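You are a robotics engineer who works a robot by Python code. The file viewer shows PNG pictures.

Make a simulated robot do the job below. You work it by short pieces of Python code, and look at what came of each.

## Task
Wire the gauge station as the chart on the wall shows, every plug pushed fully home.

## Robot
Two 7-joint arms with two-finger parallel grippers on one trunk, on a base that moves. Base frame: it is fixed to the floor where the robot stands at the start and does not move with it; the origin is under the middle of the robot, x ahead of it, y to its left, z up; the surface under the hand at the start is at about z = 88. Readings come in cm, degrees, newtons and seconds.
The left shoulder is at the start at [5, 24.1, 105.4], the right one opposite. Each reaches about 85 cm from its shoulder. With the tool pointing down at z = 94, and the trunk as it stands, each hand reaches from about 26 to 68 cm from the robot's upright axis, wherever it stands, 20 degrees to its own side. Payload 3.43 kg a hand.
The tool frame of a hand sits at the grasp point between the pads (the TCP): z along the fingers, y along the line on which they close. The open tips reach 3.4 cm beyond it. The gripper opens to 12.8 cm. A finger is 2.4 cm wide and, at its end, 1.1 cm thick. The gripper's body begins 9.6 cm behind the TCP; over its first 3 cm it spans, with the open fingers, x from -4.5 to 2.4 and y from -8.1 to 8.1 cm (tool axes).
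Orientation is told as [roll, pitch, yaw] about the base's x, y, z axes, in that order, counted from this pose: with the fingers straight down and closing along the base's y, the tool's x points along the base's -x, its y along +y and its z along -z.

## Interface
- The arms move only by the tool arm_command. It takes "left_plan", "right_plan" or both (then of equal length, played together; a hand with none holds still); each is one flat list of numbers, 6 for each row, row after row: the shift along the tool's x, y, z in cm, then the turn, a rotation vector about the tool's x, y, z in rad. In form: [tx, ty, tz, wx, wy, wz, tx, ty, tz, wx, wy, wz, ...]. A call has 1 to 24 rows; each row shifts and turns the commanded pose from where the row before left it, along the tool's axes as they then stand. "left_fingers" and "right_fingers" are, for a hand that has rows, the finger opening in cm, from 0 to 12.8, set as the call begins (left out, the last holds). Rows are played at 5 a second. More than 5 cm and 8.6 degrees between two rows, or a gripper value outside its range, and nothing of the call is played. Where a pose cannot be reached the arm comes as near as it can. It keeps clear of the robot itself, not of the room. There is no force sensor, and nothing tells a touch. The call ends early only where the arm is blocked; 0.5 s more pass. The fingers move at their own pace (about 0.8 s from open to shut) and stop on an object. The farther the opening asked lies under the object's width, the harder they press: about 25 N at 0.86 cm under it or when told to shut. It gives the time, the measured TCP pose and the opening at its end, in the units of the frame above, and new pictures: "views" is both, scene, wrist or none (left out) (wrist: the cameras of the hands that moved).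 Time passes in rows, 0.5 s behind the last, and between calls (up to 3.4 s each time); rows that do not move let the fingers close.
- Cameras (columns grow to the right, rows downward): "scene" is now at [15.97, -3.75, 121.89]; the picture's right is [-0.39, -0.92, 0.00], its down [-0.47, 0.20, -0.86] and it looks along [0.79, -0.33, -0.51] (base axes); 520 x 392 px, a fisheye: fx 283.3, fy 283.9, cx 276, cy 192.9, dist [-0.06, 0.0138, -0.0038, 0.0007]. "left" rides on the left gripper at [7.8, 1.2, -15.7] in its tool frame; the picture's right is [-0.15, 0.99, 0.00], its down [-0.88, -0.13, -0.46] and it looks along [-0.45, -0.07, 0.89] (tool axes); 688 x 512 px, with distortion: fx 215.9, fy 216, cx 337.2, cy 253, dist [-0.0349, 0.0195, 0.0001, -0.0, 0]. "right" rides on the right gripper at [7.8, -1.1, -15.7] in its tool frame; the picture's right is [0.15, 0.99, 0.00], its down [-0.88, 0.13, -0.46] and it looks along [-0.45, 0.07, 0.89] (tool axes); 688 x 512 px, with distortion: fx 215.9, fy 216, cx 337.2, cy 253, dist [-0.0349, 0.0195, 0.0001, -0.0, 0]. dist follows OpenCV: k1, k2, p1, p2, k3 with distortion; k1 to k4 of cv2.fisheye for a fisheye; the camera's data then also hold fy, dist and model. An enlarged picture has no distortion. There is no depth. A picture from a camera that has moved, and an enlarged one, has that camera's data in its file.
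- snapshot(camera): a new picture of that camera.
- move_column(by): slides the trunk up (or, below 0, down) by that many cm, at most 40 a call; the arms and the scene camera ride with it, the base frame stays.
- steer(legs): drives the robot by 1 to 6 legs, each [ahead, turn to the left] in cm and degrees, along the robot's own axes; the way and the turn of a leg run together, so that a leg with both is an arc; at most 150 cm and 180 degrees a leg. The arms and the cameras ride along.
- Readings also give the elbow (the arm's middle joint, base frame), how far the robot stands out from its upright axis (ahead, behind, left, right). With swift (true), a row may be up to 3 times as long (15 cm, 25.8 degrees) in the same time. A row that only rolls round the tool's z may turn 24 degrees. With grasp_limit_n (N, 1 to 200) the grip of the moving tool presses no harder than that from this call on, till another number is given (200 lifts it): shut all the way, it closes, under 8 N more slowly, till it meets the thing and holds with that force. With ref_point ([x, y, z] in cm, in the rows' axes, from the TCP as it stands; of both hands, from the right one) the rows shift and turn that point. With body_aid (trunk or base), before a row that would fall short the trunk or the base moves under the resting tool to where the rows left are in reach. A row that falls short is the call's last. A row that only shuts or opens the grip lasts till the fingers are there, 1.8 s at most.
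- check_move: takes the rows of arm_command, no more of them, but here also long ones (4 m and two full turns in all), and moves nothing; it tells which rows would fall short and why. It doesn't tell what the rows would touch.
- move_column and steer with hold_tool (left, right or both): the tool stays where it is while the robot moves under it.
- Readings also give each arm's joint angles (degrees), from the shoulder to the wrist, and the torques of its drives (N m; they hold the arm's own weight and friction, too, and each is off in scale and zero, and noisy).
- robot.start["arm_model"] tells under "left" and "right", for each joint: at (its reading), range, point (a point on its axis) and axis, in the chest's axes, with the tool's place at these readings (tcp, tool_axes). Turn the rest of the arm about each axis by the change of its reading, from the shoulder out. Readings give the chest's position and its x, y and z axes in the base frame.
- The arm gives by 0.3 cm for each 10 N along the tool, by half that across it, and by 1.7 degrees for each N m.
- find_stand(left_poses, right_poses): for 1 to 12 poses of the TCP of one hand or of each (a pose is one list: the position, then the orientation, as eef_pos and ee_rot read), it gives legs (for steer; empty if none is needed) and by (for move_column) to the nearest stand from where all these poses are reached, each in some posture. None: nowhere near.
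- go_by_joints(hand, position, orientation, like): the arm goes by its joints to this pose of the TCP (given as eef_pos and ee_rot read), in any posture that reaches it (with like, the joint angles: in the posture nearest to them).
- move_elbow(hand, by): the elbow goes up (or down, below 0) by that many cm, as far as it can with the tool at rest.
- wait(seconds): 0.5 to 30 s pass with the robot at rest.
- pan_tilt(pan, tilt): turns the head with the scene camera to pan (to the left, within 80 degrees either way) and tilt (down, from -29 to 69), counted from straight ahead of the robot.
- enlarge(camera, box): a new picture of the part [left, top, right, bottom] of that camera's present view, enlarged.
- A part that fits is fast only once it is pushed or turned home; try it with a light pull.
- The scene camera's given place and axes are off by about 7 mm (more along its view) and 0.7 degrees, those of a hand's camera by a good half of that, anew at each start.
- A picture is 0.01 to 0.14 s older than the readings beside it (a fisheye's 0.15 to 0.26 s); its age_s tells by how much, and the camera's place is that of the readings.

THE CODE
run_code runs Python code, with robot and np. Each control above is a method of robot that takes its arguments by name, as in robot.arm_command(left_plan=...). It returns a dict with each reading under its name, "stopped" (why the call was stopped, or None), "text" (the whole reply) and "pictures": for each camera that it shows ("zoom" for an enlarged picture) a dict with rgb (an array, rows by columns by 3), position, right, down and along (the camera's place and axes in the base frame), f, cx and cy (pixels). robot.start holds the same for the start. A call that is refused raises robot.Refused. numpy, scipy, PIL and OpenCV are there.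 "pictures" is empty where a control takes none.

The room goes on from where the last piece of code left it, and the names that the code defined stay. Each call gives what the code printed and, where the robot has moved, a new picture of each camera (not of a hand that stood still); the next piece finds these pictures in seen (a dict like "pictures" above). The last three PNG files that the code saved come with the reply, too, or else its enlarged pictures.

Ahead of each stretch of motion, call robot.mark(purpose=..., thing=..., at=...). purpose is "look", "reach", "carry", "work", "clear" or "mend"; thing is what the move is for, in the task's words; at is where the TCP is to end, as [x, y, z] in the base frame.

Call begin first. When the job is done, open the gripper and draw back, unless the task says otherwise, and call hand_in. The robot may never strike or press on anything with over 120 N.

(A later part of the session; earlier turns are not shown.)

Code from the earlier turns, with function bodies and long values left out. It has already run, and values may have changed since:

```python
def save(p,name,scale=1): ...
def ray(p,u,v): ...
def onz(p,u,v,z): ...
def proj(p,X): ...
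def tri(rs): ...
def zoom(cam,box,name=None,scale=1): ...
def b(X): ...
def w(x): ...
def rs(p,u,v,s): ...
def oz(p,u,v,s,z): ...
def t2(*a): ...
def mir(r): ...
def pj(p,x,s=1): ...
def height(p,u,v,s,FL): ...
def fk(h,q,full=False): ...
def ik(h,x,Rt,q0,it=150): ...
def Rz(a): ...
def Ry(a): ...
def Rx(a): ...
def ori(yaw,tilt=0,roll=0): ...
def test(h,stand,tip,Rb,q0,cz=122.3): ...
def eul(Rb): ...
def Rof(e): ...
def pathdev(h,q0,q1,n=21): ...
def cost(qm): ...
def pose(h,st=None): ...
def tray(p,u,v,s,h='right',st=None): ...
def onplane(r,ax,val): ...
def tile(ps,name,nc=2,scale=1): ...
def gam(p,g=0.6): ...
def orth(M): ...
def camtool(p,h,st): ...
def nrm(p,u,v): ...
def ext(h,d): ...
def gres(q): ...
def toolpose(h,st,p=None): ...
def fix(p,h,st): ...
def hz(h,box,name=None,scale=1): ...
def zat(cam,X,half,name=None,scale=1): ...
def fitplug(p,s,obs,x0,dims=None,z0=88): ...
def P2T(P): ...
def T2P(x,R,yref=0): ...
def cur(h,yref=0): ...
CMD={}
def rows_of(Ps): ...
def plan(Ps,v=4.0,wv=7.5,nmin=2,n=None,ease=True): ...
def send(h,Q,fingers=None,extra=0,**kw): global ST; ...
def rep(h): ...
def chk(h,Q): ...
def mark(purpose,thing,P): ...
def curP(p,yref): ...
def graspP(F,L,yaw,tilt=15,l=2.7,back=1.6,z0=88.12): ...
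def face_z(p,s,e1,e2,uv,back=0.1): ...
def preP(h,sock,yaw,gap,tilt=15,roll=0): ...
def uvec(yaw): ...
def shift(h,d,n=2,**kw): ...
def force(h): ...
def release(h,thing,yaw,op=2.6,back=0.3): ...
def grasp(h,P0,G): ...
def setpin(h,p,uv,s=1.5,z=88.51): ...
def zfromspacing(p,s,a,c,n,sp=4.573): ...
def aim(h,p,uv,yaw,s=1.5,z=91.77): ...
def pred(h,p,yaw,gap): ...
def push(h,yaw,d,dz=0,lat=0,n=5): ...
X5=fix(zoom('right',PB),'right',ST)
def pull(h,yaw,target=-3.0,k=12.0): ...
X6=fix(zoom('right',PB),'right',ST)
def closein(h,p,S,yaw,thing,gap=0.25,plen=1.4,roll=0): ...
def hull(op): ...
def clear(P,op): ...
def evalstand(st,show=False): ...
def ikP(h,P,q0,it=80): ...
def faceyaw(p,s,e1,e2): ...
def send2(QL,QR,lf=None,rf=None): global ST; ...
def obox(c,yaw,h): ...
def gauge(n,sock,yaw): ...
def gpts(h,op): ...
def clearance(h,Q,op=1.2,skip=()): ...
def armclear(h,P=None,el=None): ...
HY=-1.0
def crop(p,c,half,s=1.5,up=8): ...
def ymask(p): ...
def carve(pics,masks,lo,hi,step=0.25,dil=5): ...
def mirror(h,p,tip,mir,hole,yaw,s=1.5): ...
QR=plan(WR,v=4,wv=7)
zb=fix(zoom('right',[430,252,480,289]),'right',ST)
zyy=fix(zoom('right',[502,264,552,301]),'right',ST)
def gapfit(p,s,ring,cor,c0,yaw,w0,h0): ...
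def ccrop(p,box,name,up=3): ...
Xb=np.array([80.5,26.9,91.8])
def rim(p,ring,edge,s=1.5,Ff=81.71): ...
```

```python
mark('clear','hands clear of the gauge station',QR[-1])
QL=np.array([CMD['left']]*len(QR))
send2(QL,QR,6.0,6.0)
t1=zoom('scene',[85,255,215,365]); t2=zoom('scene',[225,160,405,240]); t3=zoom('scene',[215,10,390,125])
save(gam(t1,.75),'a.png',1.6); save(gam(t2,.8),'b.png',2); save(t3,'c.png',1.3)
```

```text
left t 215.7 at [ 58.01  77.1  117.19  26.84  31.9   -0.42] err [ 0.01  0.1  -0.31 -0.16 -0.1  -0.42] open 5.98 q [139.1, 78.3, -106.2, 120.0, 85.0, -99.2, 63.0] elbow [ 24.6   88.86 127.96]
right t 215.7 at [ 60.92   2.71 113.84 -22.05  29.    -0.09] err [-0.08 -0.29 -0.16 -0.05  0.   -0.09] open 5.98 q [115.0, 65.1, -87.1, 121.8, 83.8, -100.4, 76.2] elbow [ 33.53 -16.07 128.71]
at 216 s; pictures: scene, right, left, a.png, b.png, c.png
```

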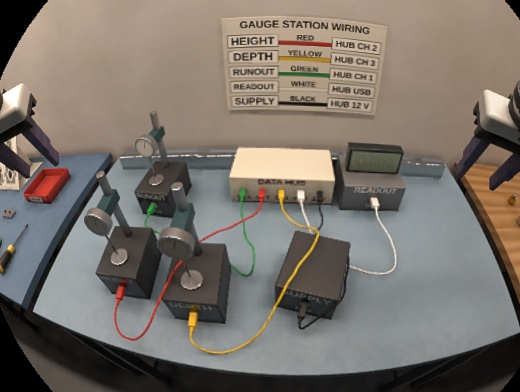

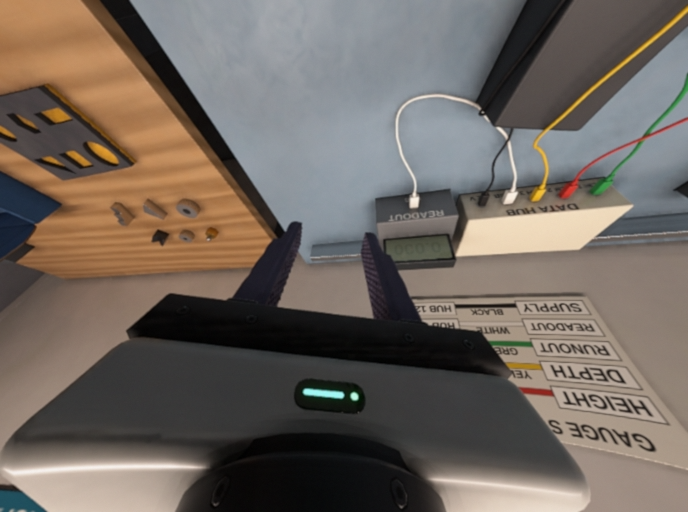

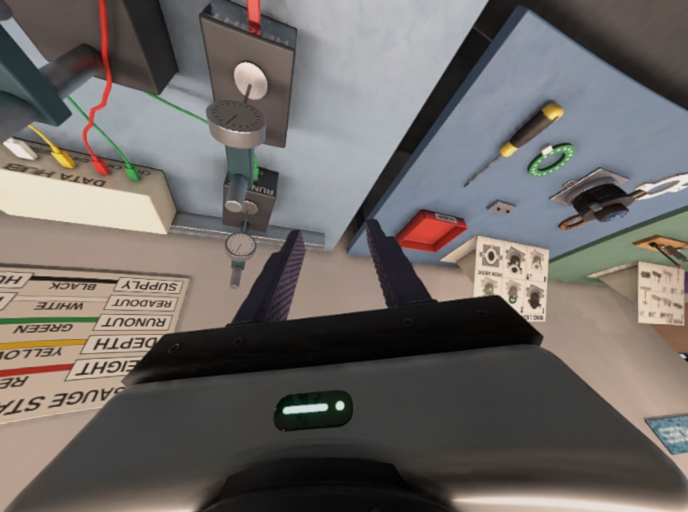

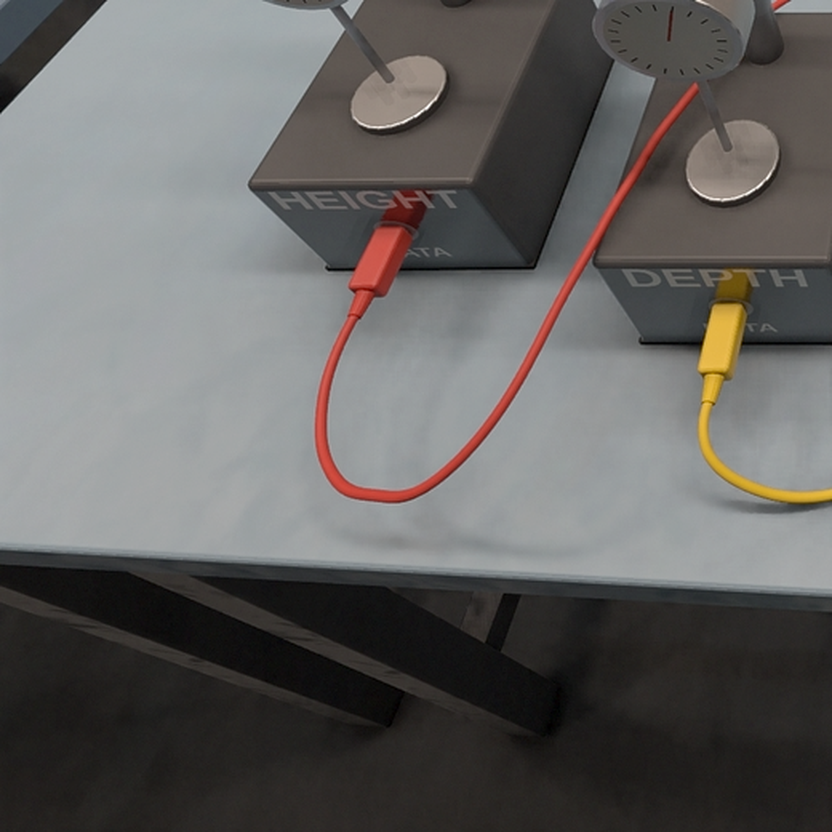

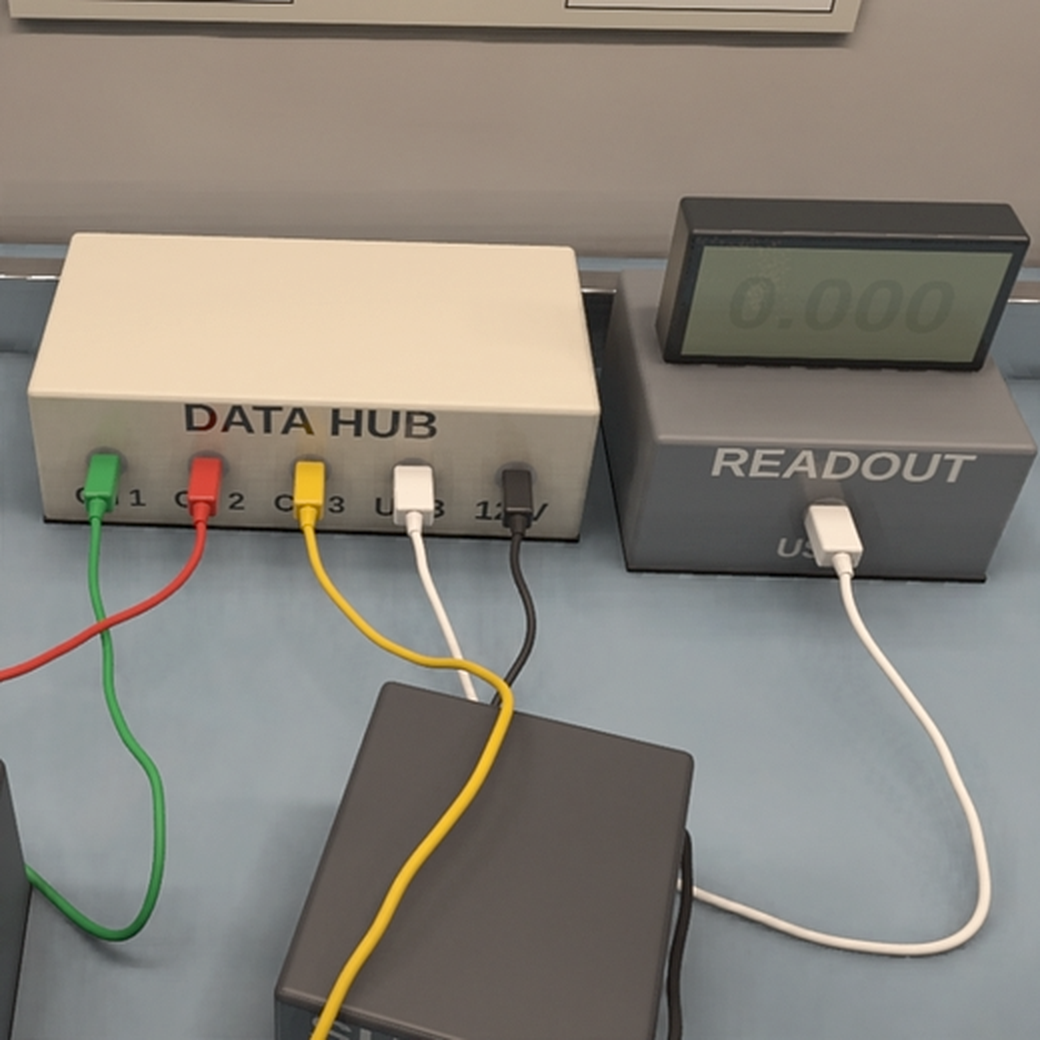

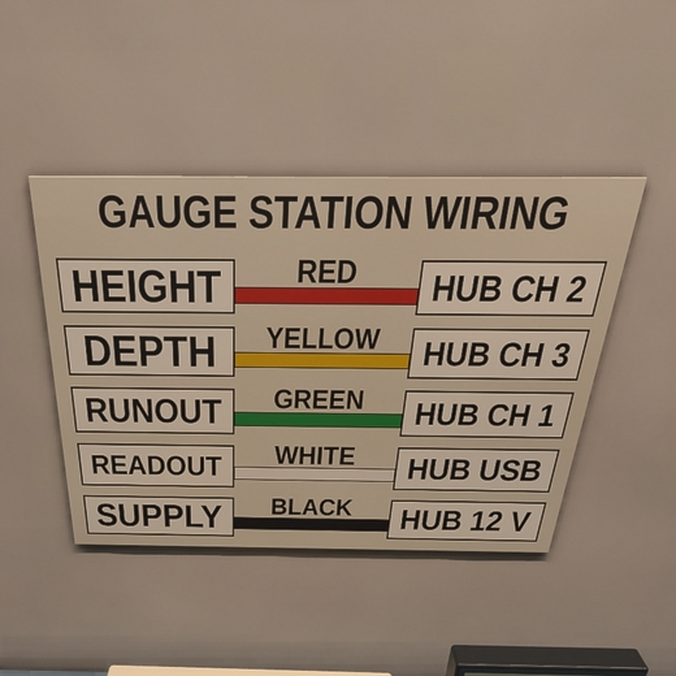

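```python
boxes={'run':[132,190,172,230],'hei':[102,272,142,312],'dep':[174,298,214,338],'sup':[284,292,324,332],'ro':[355,184,395,224],'blk':[300,178,340,218]}
ims=[]
for k,bx in boxes.items():
    p=zoom('scene',bx); im=p['rgb'].astype(float); im=(np.clip(im/np.percentile(im,99.5),0,1)**.7*255).astype(np.uint8); ims.append(im)
save(np.vstack([np.hstack(ims[:3]),np.hstack(ims[3:])]),'a.png')
```

```text
at 216 s; pictures: a.png
```

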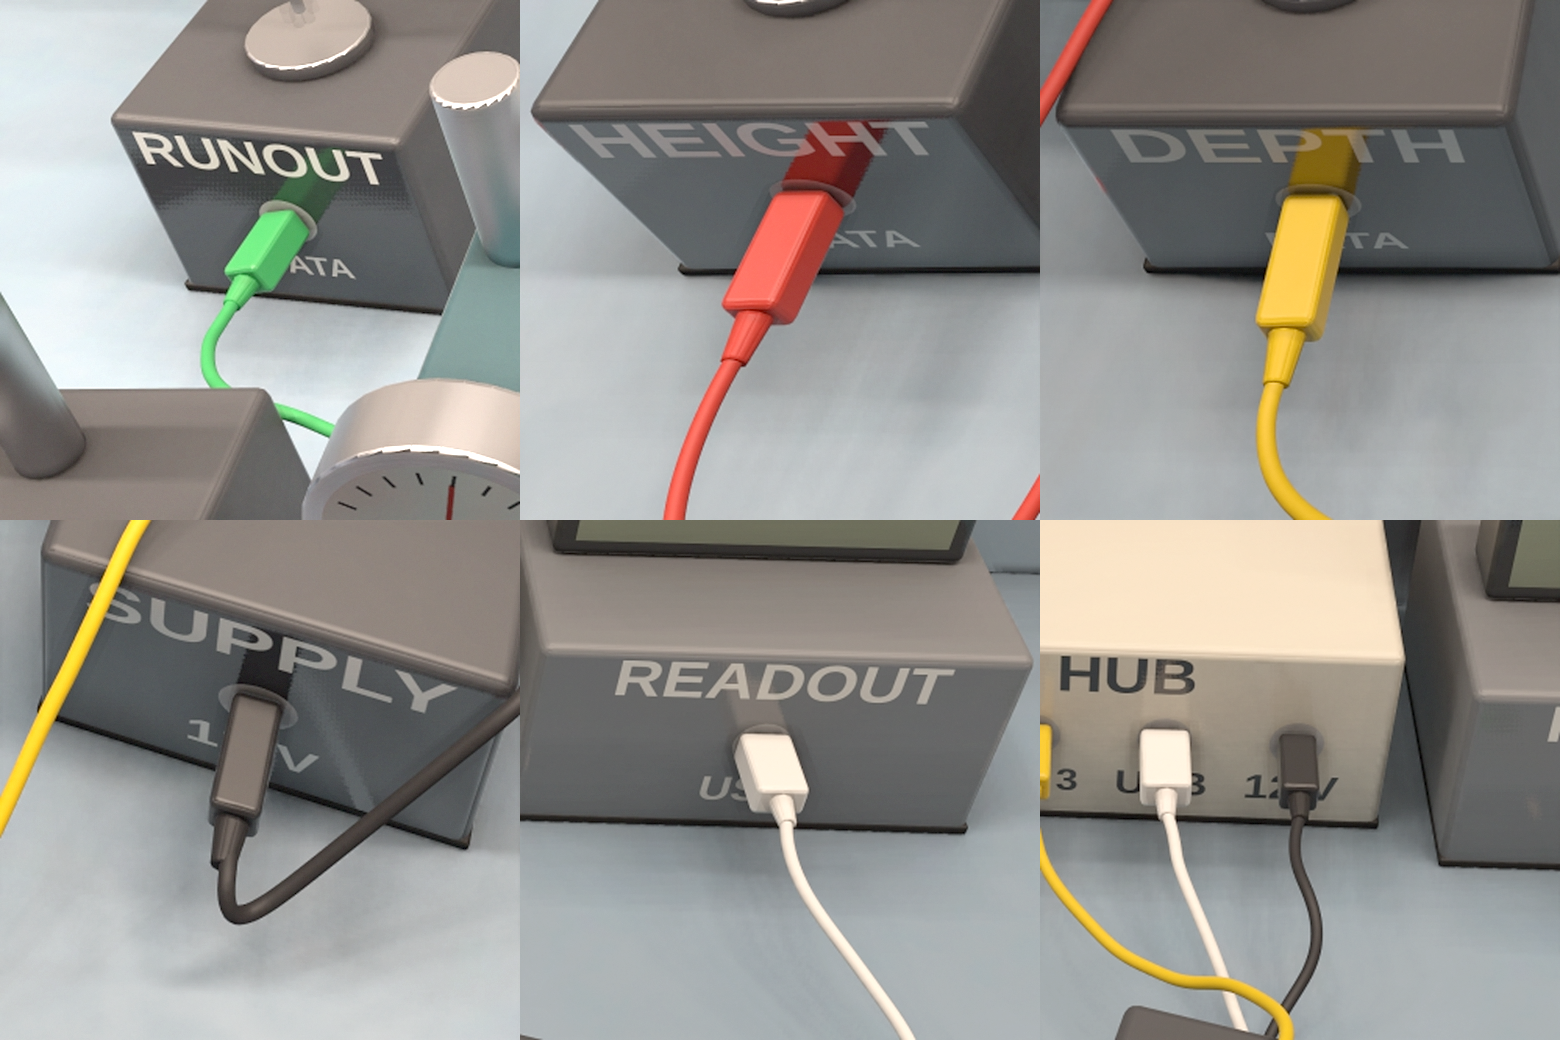

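Request:
hand_in()

```text
Handed in.
```

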